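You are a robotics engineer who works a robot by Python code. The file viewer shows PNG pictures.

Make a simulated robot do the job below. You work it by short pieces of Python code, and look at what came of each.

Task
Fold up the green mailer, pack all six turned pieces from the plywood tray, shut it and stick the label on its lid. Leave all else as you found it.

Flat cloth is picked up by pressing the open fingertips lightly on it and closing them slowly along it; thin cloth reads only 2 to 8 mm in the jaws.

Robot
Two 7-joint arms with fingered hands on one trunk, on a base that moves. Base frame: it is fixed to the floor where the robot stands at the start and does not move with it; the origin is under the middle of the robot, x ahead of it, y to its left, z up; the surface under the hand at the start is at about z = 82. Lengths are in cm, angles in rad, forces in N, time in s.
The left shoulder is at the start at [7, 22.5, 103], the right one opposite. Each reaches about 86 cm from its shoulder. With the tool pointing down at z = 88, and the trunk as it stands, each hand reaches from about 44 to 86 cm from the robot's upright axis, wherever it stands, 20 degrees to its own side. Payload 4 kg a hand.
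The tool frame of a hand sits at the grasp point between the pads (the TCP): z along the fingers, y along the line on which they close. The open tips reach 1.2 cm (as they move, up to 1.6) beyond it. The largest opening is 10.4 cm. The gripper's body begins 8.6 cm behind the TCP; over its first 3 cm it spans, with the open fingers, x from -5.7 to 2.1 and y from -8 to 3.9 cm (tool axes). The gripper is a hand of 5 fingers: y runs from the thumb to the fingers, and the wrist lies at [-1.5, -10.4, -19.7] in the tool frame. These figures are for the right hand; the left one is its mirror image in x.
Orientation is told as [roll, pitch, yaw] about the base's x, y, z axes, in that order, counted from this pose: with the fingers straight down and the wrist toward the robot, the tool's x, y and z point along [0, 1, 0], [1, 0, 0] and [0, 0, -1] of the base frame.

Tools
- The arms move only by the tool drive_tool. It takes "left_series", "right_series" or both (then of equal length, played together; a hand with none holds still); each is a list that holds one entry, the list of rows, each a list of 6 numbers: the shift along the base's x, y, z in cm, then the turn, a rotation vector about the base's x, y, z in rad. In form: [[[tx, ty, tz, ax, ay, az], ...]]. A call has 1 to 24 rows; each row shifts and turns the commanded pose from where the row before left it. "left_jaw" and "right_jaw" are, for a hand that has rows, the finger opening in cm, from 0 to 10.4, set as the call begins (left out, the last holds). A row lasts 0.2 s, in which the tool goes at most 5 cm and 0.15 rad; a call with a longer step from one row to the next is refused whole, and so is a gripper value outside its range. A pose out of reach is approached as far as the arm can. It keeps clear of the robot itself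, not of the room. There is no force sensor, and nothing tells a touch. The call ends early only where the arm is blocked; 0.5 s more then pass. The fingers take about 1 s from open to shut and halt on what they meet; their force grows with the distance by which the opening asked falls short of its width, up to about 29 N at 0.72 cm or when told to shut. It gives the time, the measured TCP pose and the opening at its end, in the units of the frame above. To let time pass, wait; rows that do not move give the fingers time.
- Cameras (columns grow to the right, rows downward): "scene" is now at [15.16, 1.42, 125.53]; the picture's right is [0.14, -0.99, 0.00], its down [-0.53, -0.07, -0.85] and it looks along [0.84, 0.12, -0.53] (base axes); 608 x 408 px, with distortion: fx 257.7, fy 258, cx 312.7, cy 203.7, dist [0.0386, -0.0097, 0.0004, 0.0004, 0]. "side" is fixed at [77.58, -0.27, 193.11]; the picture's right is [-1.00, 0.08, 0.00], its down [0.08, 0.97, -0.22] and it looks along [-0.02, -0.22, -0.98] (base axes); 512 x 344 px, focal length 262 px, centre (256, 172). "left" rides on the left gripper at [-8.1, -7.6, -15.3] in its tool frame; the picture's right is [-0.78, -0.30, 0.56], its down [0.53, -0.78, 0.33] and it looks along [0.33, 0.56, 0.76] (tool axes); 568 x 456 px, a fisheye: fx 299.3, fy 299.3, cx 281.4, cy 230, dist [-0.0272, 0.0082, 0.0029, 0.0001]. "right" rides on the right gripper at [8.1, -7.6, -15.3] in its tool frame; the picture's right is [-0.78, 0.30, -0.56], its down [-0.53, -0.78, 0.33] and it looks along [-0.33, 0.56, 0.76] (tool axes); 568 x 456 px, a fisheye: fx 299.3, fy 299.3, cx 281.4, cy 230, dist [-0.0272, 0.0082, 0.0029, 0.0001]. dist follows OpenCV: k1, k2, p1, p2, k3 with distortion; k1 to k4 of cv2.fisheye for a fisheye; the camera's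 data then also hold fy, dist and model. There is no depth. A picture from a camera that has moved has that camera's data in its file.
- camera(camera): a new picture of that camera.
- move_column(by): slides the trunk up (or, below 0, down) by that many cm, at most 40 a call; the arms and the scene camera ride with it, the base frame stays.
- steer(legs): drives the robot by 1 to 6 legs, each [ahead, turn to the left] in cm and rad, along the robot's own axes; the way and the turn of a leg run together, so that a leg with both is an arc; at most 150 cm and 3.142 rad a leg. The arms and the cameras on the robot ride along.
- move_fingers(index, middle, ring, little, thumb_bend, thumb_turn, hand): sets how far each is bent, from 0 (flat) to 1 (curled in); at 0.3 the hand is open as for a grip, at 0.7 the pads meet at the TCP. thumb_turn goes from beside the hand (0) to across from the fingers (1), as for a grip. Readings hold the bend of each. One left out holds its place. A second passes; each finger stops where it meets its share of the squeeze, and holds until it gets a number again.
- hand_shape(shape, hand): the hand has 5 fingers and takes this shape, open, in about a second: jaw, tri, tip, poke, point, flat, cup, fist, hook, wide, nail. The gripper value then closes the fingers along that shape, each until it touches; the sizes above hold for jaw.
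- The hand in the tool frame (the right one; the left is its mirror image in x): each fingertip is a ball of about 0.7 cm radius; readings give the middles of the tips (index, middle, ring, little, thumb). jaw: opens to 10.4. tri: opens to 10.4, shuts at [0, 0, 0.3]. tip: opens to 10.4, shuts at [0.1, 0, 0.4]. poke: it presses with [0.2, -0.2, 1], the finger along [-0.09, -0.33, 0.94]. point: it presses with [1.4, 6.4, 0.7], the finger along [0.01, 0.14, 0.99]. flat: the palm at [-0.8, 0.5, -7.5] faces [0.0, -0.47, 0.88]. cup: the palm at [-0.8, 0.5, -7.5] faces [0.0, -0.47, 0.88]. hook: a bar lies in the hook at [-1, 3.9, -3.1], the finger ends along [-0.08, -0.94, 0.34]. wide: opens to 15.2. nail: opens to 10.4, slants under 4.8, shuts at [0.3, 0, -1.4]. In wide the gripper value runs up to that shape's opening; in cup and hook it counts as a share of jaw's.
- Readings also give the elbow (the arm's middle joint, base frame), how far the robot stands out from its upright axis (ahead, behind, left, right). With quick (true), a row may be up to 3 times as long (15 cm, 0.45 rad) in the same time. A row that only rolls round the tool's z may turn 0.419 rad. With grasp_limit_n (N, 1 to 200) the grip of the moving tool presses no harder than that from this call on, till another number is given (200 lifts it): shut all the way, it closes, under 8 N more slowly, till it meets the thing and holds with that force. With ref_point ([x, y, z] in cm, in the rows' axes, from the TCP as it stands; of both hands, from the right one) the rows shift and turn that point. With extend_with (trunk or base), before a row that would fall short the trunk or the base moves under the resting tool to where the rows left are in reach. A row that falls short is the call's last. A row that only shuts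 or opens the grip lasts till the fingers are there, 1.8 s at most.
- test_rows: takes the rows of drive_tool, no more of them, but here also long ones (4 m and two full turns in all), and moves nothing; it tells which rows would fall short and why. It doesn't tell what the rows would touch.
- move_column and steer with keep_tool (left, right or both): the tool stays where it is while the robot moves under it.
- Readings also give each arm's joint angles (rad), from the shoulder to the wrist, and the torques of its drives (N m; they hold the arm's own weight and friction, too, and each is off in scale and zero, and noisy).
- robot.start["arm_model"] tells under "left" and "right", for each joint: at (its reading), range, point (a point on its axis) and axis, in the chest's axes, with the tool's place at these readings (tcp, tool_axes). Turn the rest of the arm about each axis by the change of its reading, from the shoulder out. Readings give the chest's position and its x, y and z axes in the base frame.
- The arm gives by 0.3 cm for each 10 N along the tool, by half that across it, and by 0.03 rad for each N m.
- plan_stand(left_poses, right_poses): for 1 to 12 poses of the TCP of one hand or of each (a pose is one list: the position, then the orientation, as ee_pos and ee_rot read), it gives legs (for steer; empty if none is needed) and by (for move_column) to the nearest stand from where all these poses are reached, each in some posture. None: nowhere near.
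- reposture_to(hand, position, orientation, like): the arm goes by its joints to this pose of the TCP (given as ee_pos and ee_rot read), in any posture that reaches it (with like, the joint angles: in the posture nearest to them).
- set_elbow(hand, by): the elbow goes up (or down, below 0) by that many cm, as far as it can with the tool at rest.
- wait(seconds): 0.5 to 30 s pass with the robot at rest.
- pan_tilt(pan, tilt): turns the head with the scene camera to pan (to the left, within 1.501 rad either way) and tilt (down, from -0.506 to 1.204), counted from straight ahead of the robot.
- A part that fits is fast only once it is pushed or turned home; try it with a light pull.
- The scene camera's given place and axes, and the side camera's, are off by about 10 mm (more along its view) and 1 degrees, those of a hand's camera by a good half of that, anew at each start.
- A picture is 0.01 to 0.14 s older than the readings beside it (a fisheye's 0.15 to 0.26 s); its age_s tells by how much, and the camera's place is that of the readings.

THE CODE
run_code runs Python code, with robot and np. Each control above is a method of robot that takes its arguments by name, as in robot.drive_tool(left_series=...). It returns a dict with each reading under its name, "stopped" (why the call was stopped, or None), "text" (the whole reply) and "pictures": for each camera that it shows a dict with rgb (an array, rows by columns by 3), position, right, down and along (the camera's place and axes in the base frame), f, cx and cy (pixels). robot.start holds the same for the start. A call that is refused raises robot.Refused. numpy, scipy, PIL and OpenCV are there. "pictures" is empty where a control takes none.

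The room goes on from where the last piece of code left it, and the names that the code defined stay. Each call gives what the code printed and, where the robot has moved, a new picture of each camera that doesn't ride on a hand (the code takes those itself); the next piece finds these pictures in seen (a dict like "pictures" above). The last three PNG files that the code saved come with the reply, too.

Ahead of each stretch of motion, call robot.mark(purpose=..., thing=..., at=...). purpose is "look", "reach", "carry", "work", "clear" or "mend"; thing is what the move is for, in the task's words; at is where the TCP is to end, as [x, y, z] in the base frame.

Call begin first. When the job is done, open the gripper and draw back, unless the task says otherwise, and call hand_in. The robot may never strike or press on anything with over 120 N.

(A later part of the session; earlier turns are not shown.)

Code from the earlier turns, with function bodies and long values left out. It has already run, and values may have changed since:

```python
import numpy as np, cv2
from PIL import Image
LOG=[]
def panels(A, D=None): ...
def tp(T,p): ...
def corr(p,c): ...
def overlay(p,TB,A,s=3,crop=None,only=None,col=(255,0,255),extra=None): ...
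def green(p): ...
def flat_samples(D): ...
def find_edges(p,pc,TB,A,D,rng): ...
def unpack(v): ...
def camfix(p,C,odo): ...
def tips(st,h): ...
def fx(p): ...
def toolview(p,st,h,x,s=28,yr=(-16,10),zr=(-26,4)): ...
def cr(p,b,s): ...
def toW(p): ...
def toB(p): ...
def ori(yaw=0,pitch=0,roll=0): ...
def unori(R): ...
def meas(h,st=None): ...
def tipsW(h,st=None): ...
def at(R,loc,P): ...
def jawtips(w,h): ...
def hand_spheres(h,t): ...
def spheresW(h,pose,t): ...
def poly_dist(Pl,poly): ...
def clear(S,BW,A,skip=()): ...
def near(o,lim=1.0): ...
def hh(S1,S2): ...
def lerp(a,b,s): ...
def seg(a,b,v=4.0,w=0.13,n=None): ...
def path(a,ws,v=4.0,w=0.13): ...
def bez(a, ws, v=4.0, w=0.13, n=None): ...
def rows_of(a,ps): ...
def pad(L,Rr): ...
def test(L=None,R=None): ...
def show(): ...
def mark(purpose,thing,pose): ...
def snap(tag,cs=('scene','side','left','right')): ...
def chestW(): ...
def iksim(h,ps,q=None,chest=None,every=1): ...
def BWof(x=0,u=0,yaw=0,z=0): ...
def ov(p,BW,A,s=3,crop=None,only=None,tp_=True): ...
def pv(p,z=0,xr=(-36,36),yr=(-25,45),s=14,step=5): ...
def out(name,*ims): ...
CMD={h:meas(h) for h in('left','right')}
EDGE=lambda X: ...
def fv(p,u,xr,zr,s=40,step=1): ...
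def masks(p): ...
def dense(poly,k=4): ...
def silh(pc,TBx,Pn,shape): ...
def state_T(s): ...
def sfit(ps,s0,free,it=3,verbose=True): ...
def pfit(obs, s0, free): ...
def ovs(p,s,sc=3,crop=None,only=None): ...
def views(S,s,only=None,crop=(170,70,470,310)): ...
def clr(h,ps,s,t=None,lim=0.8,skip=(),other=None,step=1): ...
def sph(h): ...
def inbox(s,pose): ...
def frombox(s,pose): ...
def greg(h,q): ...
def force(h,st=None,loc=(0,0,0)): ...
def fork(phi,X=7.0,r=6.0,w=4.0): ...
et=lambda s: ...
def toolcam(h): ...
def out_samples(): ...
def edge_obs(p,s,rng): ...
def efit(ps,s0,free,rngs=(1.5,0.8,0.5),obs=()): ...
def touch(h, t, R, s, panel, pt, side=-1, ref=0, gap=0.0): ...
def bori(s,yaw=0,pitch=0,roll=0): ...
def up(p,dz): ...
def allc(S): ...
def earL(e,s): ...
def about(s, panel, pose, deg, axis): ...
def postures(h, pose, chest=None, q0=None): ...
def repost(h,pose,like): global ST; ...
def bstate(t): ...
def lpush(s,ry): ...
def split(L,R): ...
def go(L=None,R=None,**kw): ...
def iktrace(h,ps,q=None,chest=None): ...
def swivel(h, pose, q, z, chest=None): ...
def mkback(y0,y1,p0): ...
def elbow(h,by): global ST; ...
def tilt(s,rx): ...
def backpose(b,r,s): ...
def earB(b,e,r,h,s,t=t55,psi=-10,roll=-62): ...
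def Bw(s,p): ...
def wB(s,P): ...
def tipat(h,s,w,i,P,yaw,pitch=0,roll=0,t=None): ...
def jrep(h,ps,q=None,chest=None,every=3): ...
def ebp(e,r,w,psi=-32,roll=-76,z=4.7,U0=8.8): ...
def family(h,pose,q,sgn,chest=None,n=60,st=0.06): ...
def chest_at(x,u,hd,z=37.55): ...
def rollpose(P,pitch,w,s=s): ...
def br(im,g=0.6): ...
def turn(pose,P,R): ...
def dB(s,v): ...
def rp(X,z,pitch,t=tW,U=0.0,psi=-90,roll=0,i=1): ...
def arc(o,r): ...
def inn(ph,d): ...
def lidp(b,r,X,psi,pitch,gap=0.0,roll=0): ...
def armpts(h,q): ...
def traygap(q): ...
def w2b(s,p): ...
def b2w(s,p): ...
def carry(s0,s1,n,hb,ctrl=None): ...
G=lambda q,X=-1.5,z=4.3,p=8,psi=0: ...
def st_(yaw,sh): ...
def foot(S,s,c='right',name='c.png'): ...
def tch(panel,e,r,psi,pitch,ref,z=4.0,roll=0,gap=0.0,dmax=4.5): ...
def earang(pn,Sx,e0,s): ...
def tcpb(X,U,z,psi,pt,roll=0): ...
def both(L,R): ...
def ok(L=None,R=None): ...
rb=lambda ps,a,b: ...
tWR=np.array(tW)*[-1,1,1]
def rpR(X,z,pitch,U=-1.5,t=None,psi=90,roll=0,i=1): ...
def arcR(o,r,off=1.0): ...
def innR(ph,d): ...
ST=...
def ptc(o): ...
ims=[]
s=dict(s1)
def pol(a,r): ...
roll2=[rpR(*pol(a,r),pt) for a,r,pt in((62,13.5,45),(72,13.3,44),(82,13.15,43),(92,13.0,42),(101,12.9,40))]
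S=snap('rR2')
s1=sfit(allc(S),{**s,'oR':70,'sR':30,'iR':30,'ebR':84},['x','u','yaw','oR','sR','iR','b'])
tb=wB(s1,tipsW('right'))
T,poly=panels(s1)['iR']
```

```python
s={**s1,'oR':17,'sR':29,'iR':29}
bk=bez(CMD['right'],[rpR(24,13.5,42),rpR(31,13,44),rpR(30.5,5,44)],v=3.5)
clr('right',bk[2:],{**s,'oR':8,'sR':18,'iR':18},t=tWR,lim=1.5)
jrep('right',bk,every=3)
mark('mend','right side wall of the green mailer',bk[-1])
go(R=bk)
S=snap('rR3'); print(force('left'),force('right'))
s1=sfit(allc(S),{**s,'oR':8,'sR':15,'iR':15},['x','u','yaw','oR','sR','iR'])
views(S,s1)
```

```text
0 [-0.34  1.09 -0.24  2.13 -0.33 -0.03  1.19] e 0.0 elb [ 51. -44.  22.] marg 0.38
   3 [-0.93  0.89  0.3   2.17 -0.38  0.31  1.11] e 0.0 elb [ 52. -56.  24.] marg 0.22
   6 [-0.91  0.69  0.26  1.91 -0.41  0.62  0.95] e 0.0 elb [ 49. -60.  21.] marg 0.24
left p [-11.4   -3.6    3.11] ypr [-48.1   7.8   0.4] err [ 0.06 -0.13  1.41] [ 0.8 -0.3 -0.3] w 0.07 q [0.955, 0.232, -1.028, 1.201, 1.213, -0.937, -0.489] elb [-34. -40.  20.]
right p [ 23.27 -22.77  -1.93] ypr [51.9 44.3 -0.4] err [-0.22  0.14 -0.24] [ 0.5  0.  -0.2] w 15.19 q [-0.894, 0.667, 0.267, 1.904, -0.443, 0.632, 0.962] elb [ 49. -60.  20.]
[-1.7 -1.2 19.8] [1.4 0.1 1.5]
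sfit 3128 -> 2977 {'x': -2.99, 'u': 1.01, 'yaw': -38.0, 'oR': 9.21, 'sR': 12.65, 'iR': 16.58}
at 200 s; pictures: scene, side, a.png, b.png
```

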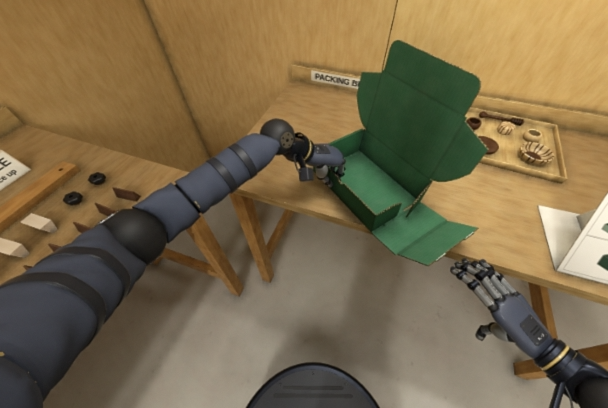

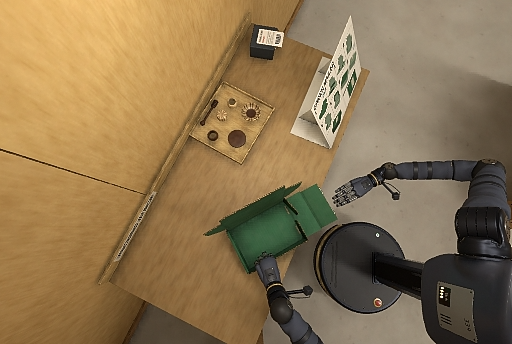

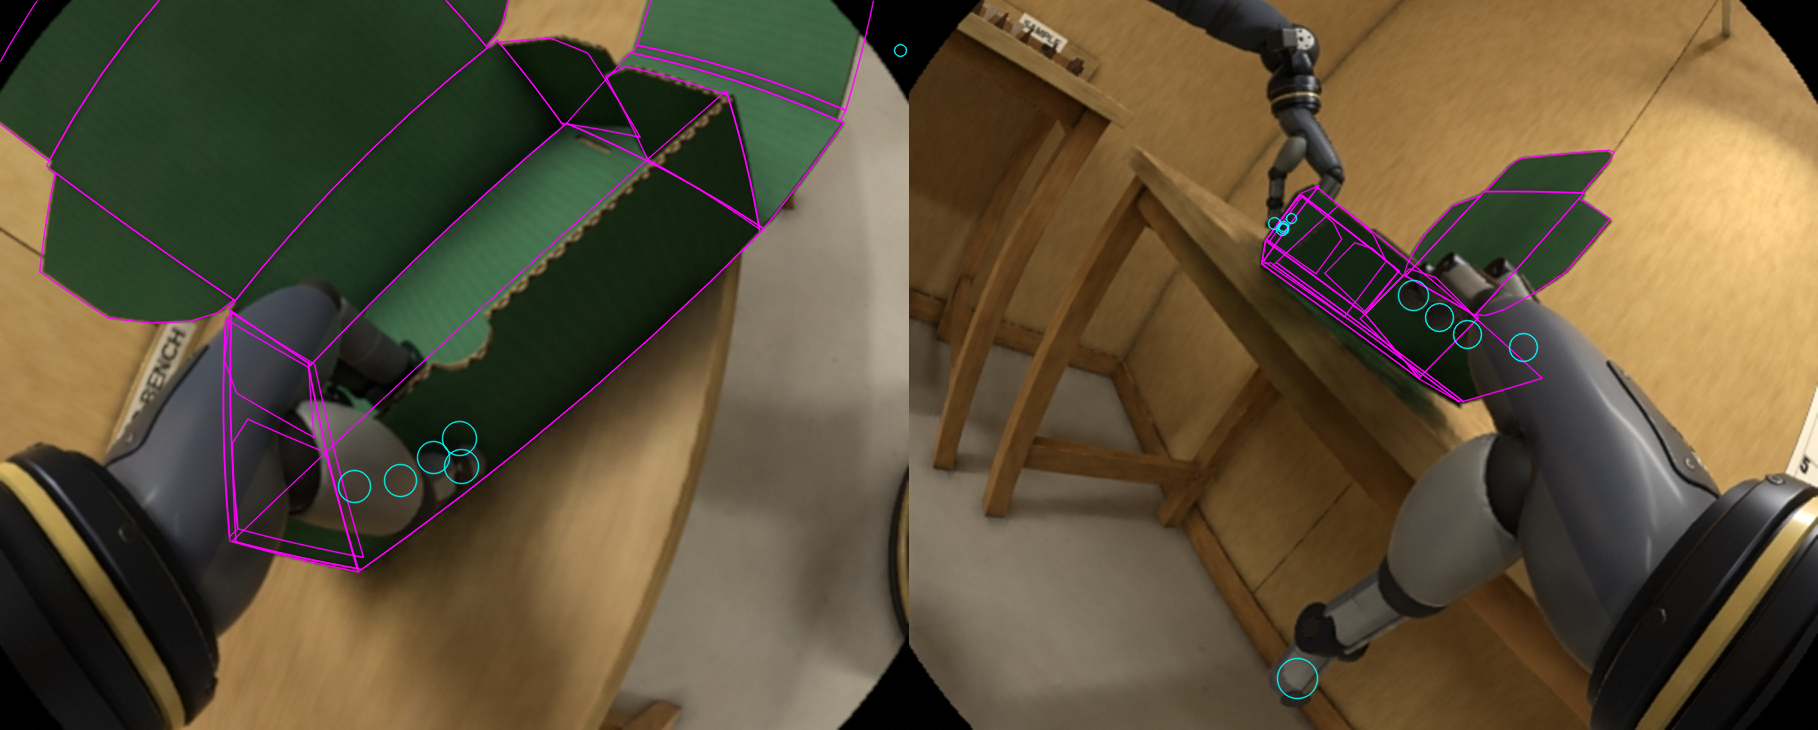

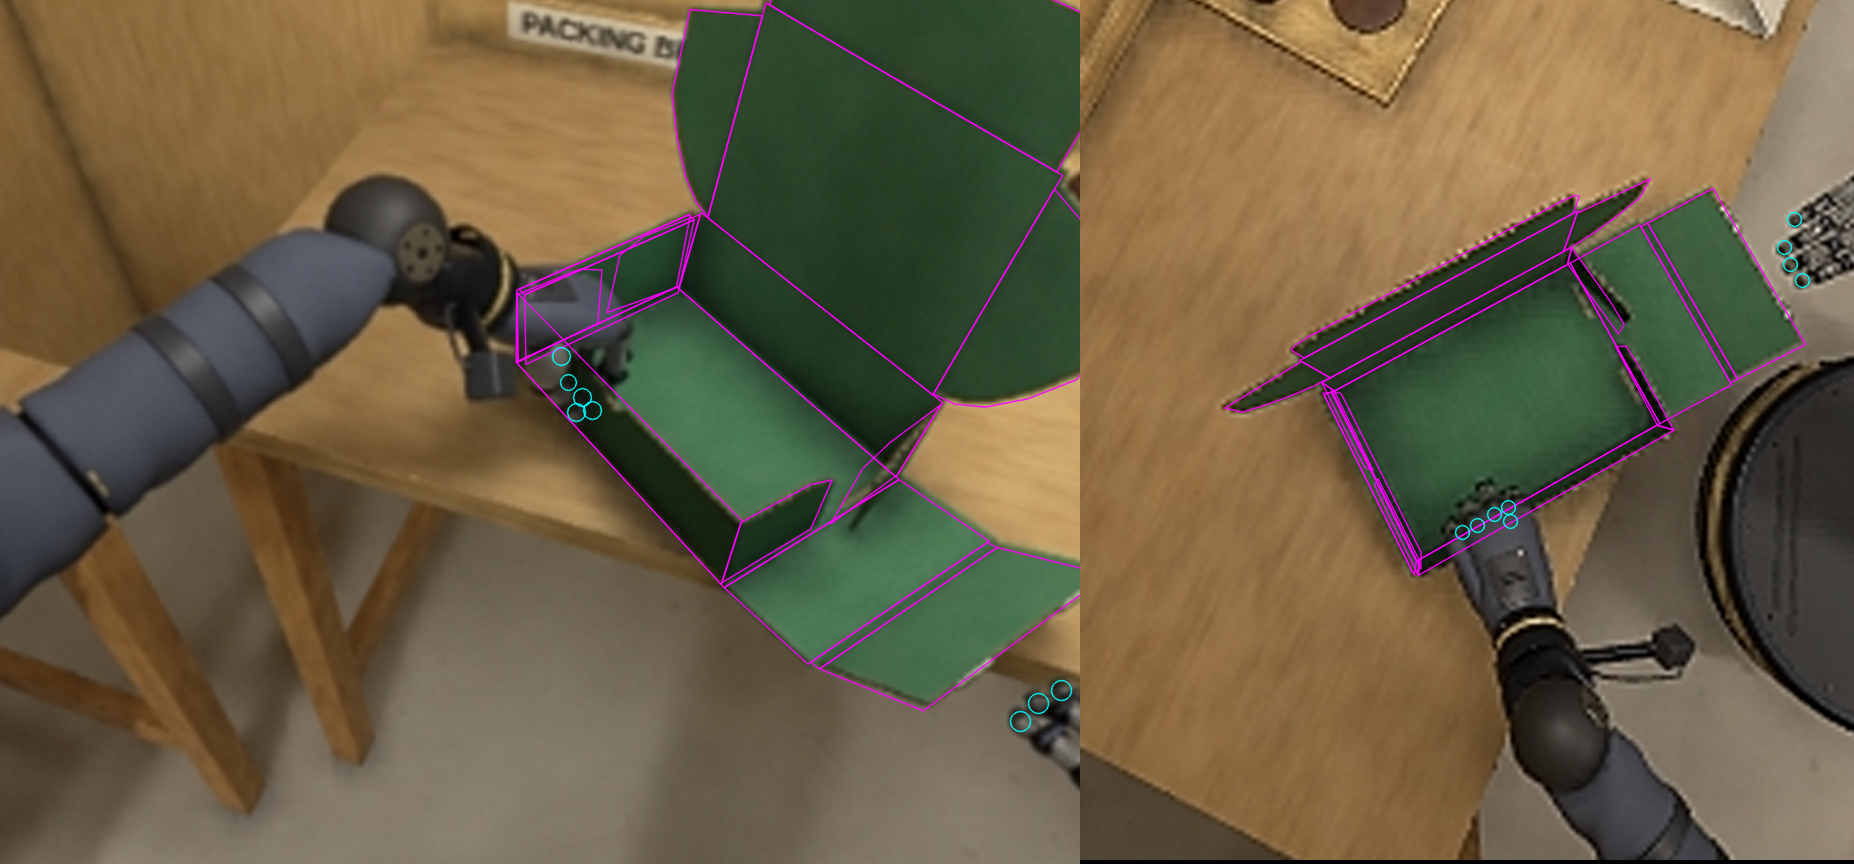

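```python
s=dict(s1); s['ebR']=79
r3=[rpR(27.6,2.3,45),rpR(24.5,1.1,46),rpR(22.5,1.1,46)]+[rpR(*pol(a,r),46) for a,r in((16,9.3),(27,9.2),(39,9.1),(51,9.1),(63,9.1),(75,9.2),(86,9.5))]
oo=[9,9,9,14,25,37,49,61,72,82]
clr('right',r3,[{**s,'oR':o} for o in oo],t=tWR,lim=1.0,other=sph('left'))
mark('mend','right side wall of the green mailer',r3[-1])
go(R=r3)
S=snap('rR4'); print(force('left'),force('right'))
s1=sfit(allc(S),{**s,'oR':78,'ebR':86},['x','u','yaw','oR','sR','iR','b'])
views(S,s1)
tb=wB(s1,tipsW('right')); T,poly=panels(s1)['iR']; print(((tb-T[:3,3])@T[:3,:3]).round(2))
```

```text
right 2 [ 16.9 -17.9  -5.8] {'iR': (-0.1, 2), 'sR': (0.3, 1)} (24.8, 0, 10)
  right 3 [ 16.5 -17.5  -4.3] {'iR': (-0.8, 2), 'sR': (0.0, 1), 'oR': (0.8, 1)} (24.0, 0, 10)
  right 4 [ 15.9 -17.1  -2.7] {'iR': (-0.8, 2), 'sR': (-0.1, 1), 'oR': (0.7, 1)} (23.0, 0, 10)
  right 5 [ 15.  -16.4  -1.1] {'iR': (-0.8, 2), 'sR': (-0.2, 1), 'oR': (0.6, 1)} (21.7, 0, 20)
  right 6 [ 13.9 -15.5   0.2] {'iR': (-0.8, 1), 'sR': (-0.2, 1), 'oR': (0.6, 1)} (20.1, 0, 20)
  right 7 [ 12.7 -14.6   1.2] {'iR': (-0.8, 1), 'sR': (-0.2, 1), 'oR': (0.6, 1)} (18.4, 0, 20)
  right 8 [ 11.3 -13.5   2. ] {'iR': (-0.8, 0), 'sR': (0.0, 1), 'oR': (0.8, 1)} (16.6, 0, 20)
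  right 9 [  9.9 -12.4   2.6] {'iR': (-0.8, 0), 'sR': (0.4, 1)} (14.9, 0, 20)
left p [-11.41  -3.4    3.14] ypr [-48.1   7.8   0.4] err [0.05 0.07 1.44] [ 0.8 -0.3 -0.3] w 0.07 q [0.956, 0.229, -1.028, 1.196, 1.213, -0.935, -0.49] elb [-34. -39.  20.]
right p [  9.79 -12.45   2.36] ypr [52.1 46.2  0. ] err [-0.15 -0.02 -0.25] [0.1 0.2 0.1] w 15.14 q [-0.339, 0.826, -0.208, 1.963, -0.482, 0.169, 1.131] elb [ 48. -47.  16.]
[-0.9  1.  19.4] [ 2.5 -1.1  1. ]
sfit 4895 -> 2598 {'x': -2.93, 'u': 1.3, 'yaw': -37.25, 'oR': 86.56, 'sR': 18.44, 'iR': 15.84, 'b': 83.55}
[[  0.56  -3.82  -0.85]
 [  0.7   -2.15  -0.89]
 [  0.61  -0.38  -1.12]
 [  0.56   1.45  -3.33]
 [-15.71  -3.32  -4.68]]
at 203 s; pictures: scene, side, a.png, b.png
```

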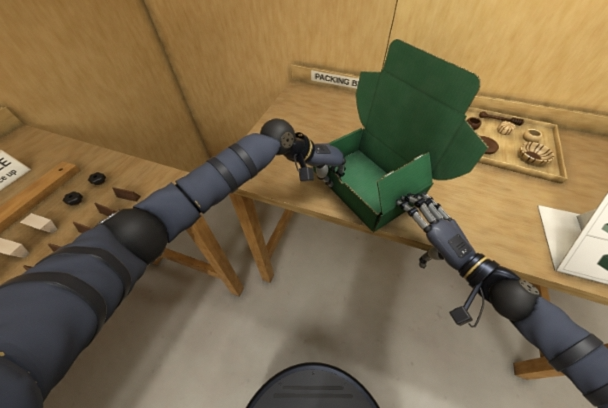

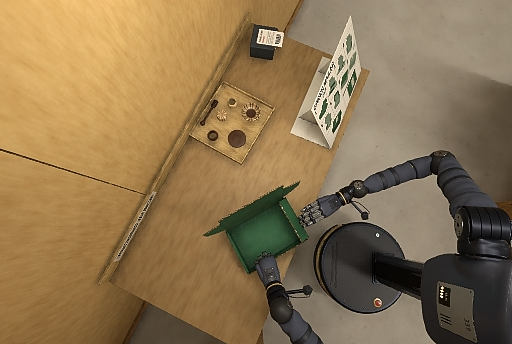

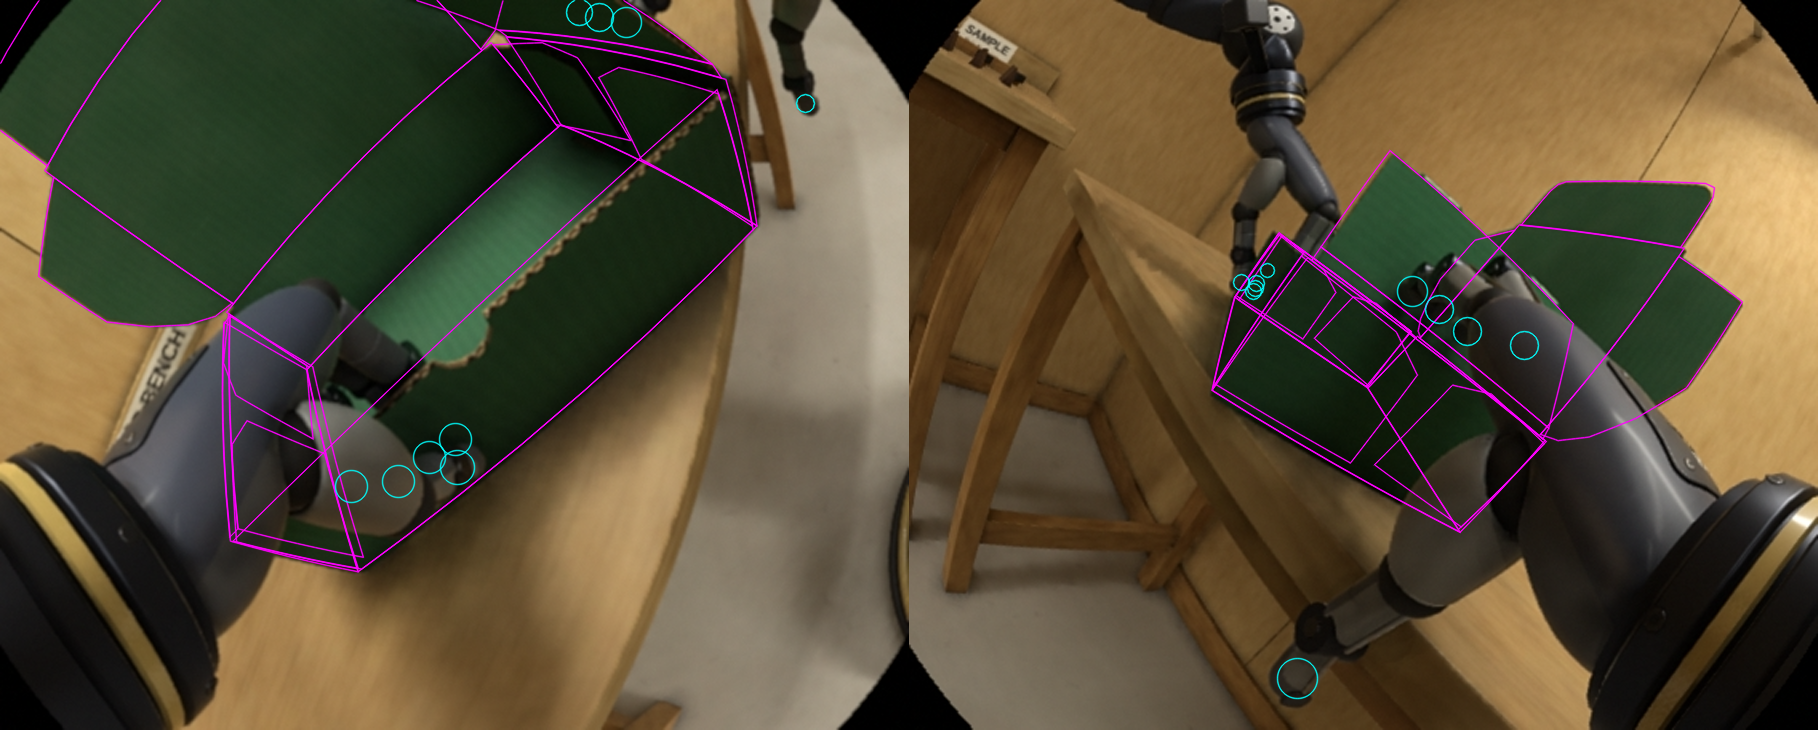

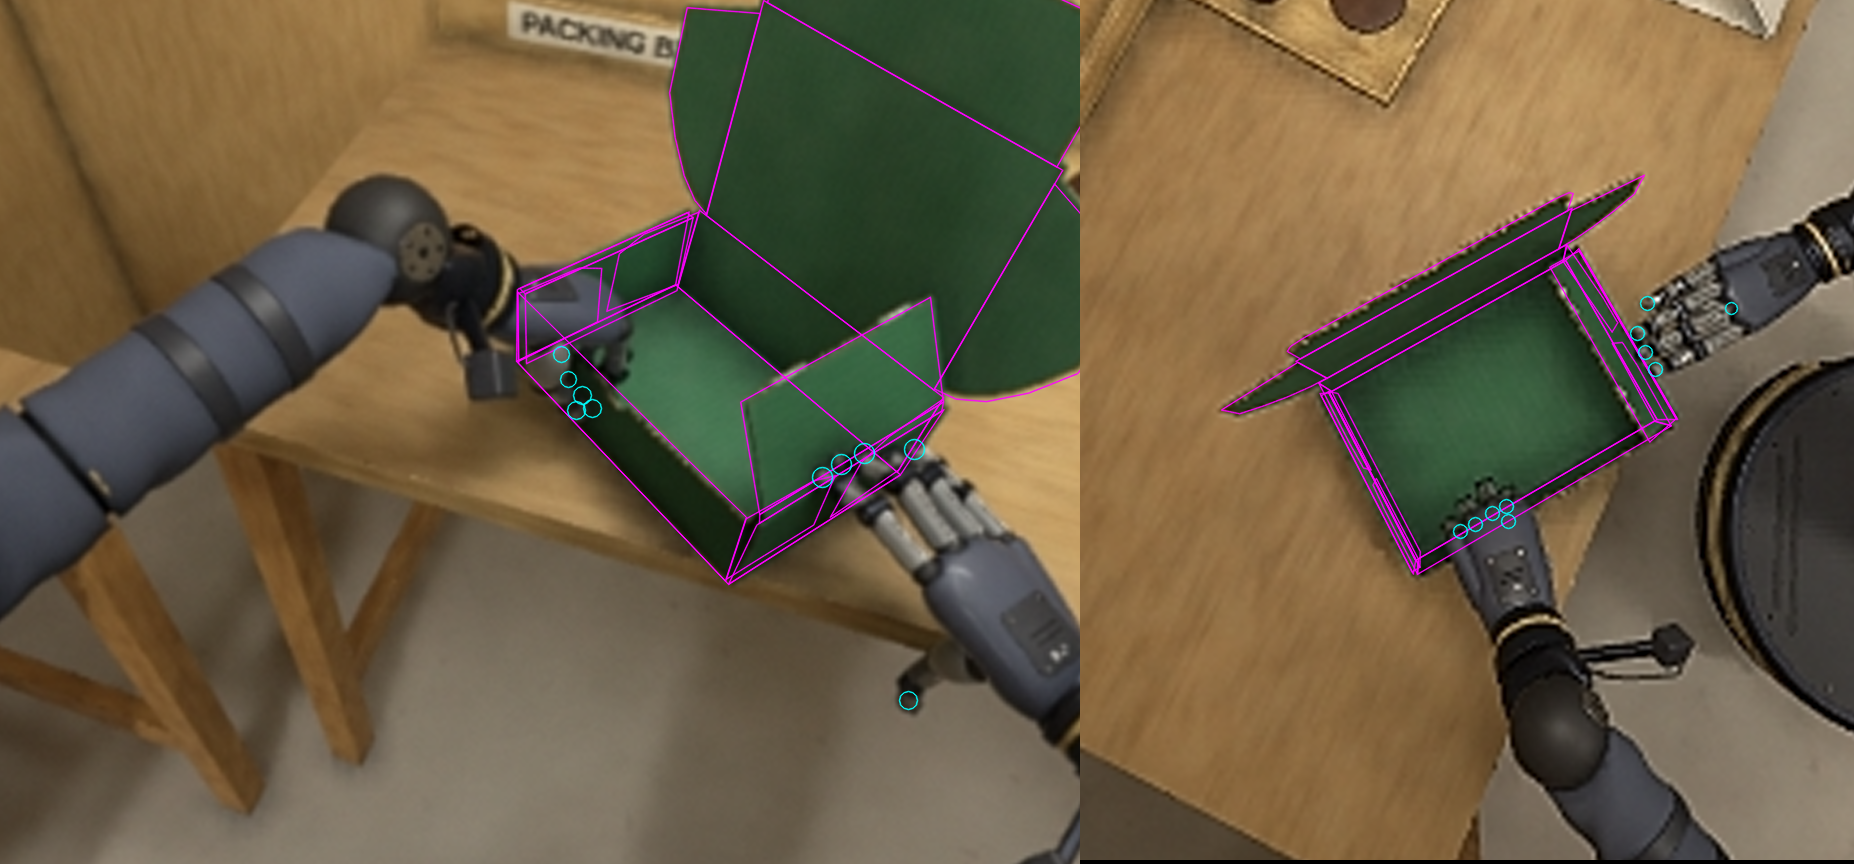

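```python
s=dict(s1)
PH=((33,2.2,45),(38,3.7,44),(46,4.8,42),(56,5.2,40),(67,5.3,37),(80,5.3,30),(93,5.3,23))
r4=[rpR(*innR(ph,d),pt) for ph,d,pt in PH]
clr('right',r4,[{**s,'oR':90,'sR':p[0]/2,'iR':p[0]/2} for p in PH],t=tWR,lim=1.0,other=sph('left'))
mark('work','right inner wall of the green mailer',r4[-1])
go(R=r4)
S=snap('rR5'); print(force('left'),force('right'))
s1=sfit(allc(S),{**s,'oR':89,'sR':46,'iR':46,'ebR':89},['x','u','yaw','oR','sR','iR','b'])
views(S,s1)
tb=wB(s1,tipsW('right')); T,poly=panels(s1)['iR']; print(((tb-T[:3,3])@T[:3,:3]).round(2))
```

```text
right 0 [  9.3 -11.3   3.6] {'iR': (-0.2, 1)} (13.7, 0, 20)
  right 1 [  8.5 -10.7   4.8] {'iR': (-0.2, 1)} (12.6, 0, 20)
  right 2 [  7.7 -10.1   5.5] {'iR': (-0.2, 1)} (11.4, 0, 20)
  right 3 [ 7.  -9.6  5.4] {'iR': (-0.2, 1)} (10.4, 0, 20)
  right 4 [ 6.7 -9.3  5. ] {'iR': (-0.2, 1)} (9.8, 0, 20)
  right 5 [ 6.8 -9.4  4.6] {'iR': (-0.2, 1)} (9.3, 0, 20)
  right 6 [ 7.1 -9.6  4.3] {'iR': (-0.2, 1)} (9.3, 0, 20)
left p [-11.42  -3.41   3.13] ypr [-48.1   7.8   0.4] err [0.04 0.05 1.43] [ 0.8 -0.3 -0.3] w 0.07 q [0.958, 0.229, -1.028, 1.199, 1.213, -0.939, -0.489] elb [-34. -40.  20.]
right p [ 6.89 -9.52  4.06] ypr [52.6 23.8 -0.3] err [-0.17  0.08 -0.21] [ 0.8  0.5 -0.1] w 15.18 q [0.733, 1.211, -1.283, 2.063, 0.216, -0.342, 0.967] elb [ 48. -31.  28.]
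[-0.3  1.7 18.6] [ 0.6 -0.8  3.1]
sfit 2630 -> 2389 {'x': -2.8, 'u': 1.04, 'yaw': -36.72, 'oR': 91.71, 'sR': 47.59, 'iR': 45.37, 'b': 83.39}
[[ 5.03 -3.21 -0.96]
 [ 5.14 -1.54 -1.01]
 [ 4.96  0.19 -1.17]
 [ 3.46  2.02 -2.8 ]
 [-9.63 -2.74  6.96]]
at 204 s; pictures: scene, side, a.png, b.png
```

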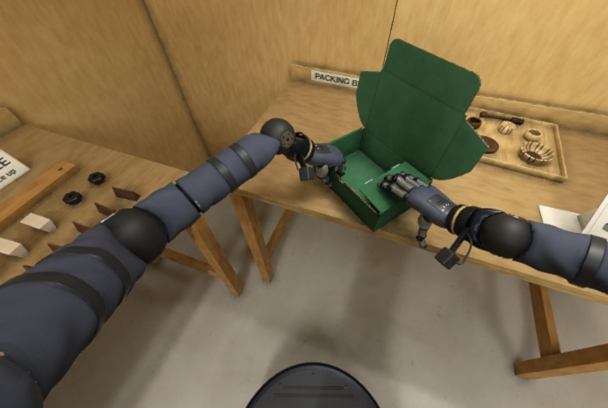

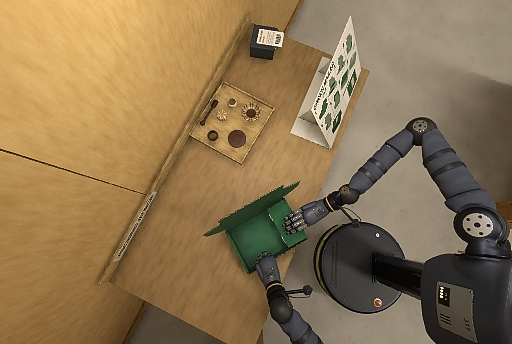

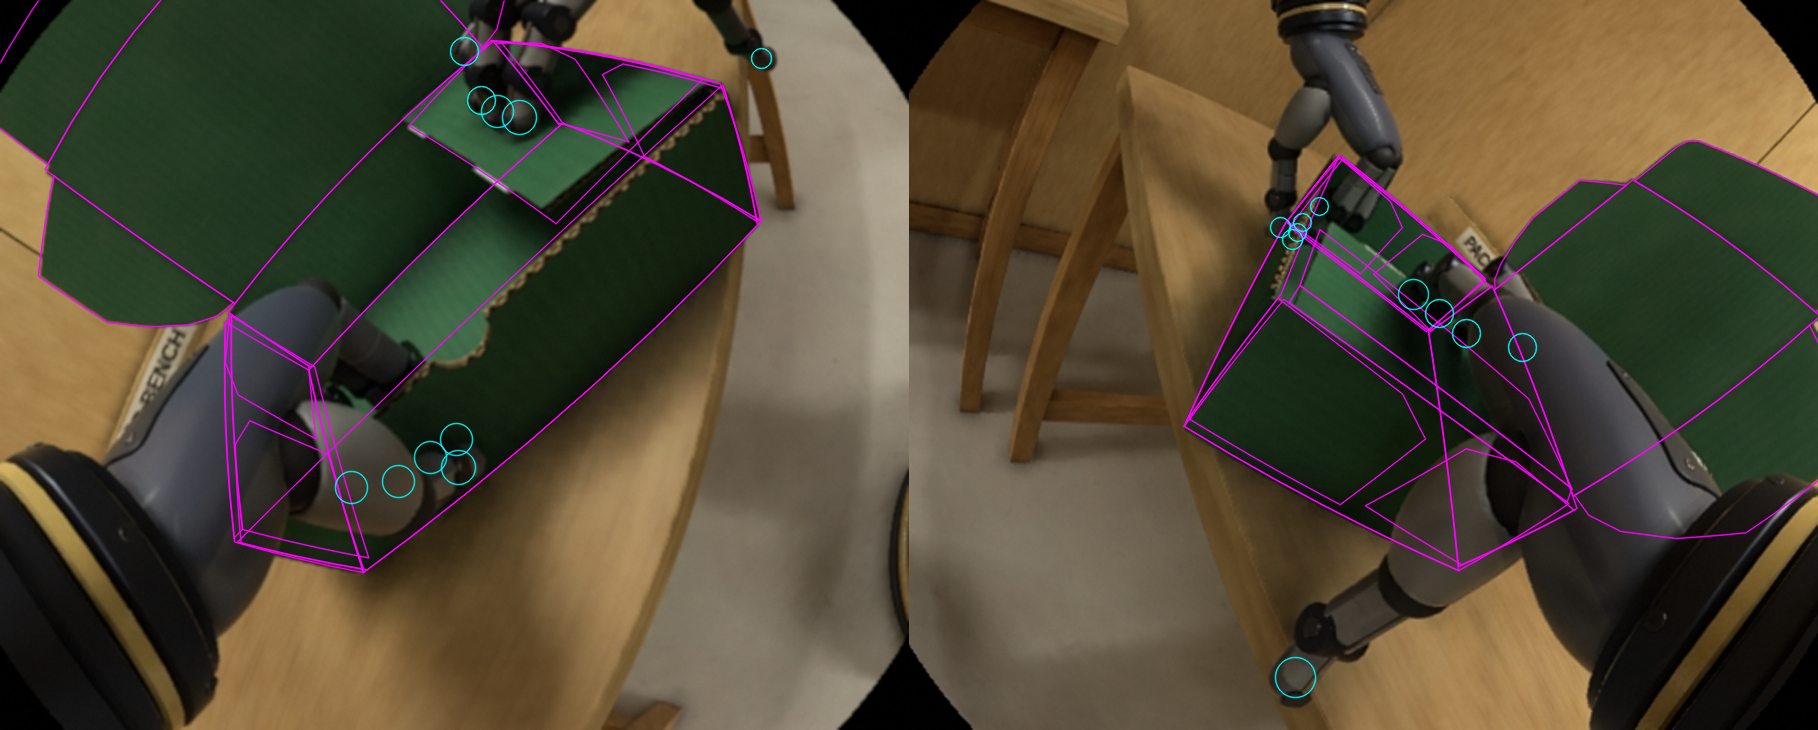

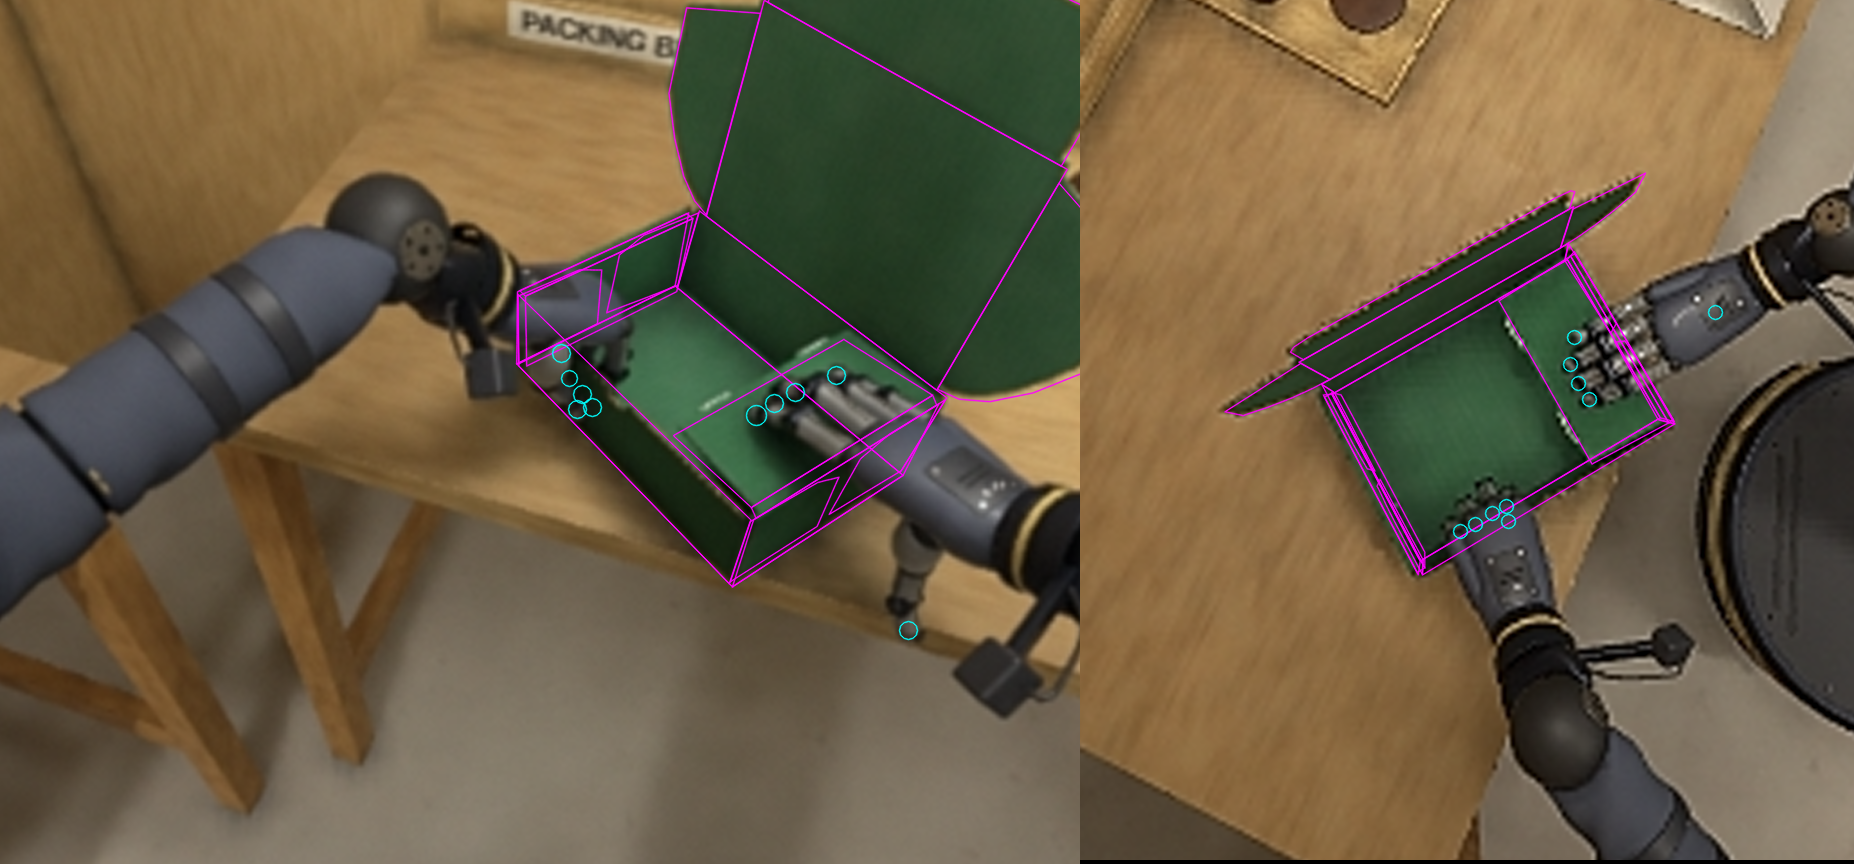

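```python
s=dict(s1)
print(wB(s,CMD['right'][0]).round(2),unori(state_T(s)[:3,:3].T@CMD['right'][1]).round(1))
r5=[tcpb(14.2,-1.9,3.9,90,16),tcpb(13.5,-1.6,3.3,90,9),tcpb(12.9,-1.4,2.7,90,3),tcpb(12.6,-1.3,2.3,90,0)]
for p,w in zip(r5,(11,8,5.5,4.2)):
    t=jawtips(min(w,10.4),'right'); tb=wB(s,p[0]+t@p[1].T); d=tb[1,[0,2]]-[12.4,7.8]
    print(tb[1].round(1),tb[4].round(1),np.hypot(*d).round(1),near(clear(spheresW('right',p,t),state_T(s),s,skip=('iR',)),1.0),hh(spheresW('right',p,t),sph('left')))
jrep('right',r5,every=1)
mark('work','right inner wall of the green mailer',r5[-1])
go(R=r5,rj=4.2)
S=snap('rR6'); print(force('left'),force('right'),ST['right_fingertips'])
s1=sfit(allc(S),{**s,'oR':89,'sR':80,'iR':80,'ebR':89},['x','u','yaw','b'])
views(S,s1); foot(S,s1,'side')
```

```text
[14.26 -2.63  4.27] [89.5 23.   0. ]
[ 8.4 -0.8  5.1] [19.9 -1.9  2.1] 4.8 {'sR': (0.3, 10)} (11.3, 0, 10)
[ 8.8 -0.5  3.6] [18.2 -1.6  2.3] 5.6 {'sR': (0.4, 10)} (11.3, 11, 20)
[ 9.4 -0.3  2.4] [16.4 -1.4  2.2] 6.2 {'sR': (0.9, 13)} (11.3, 11, 10)
[ 9.8 -0.2  1.8] [15.5 -1.3  2. ] 6.5 {'sR': (1.0, 20)} (11.2, 20, 20)
   0 [ 1.01  1.2  -1.51  2.04  0.57 -0.41  0.73] e 0.0 elb [ 48. -29.  30.] marg 0.47
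   1 [ 1.15  1.14 -1.61  1.99  0.79 -0.53  0.6 ] e 0.0 elb [ 46. -27.  31.] marg 0.52
   2 [ 1.23  1.07 -1.66  1.93  0.93 -0.63  0.52] e 0.0 elb [ 44. -25.  32.] marg 0.58
   3 [ 1.25  1.03 -1.67  1.9   0.99 -0.67  0.48] e 0.0 elb [ 43. -24.  32.] marg 0.62
left p [-11.42  -3.41   3.12] ypr [-48.1   7.8   0.4] err [0.04 0.05 1.42] [ 0.8 -0.3 -0.3] w 0.07 q [0.956, 0.229, -1.028, 1.197, 1.213, -0.937, -0.489] elb [-34. -40.  20.]
right p [ 6.33 -7.4   2.06] ypr [53.6  0.2 -0.2] err [-0.2   0.13 -0.24] [0.3 0.1 0.3] w 12.44 q [1.213, 1.025, -1.628, 1.885, 0.986, -0.682, 0.463] elb [ 43. -24.  31.]
[-0.6  1.7 18.8] [0.  0.3 2.7] [[0.51, 7.88, -1.11], [-1.09, 7.89, -1.03], [-2.82, 7.12, -0.61], [-4.29, 5.36, -1.74], [-0.04, -6.1, 0.03]]
sfit 3542 -> 3240 {'x': -2.87, 'u': 1.14, 'yaw': -36.95, 'b': 84.04}
at 206 s; pictures: scene, side, a.png, b.png, c.png
```

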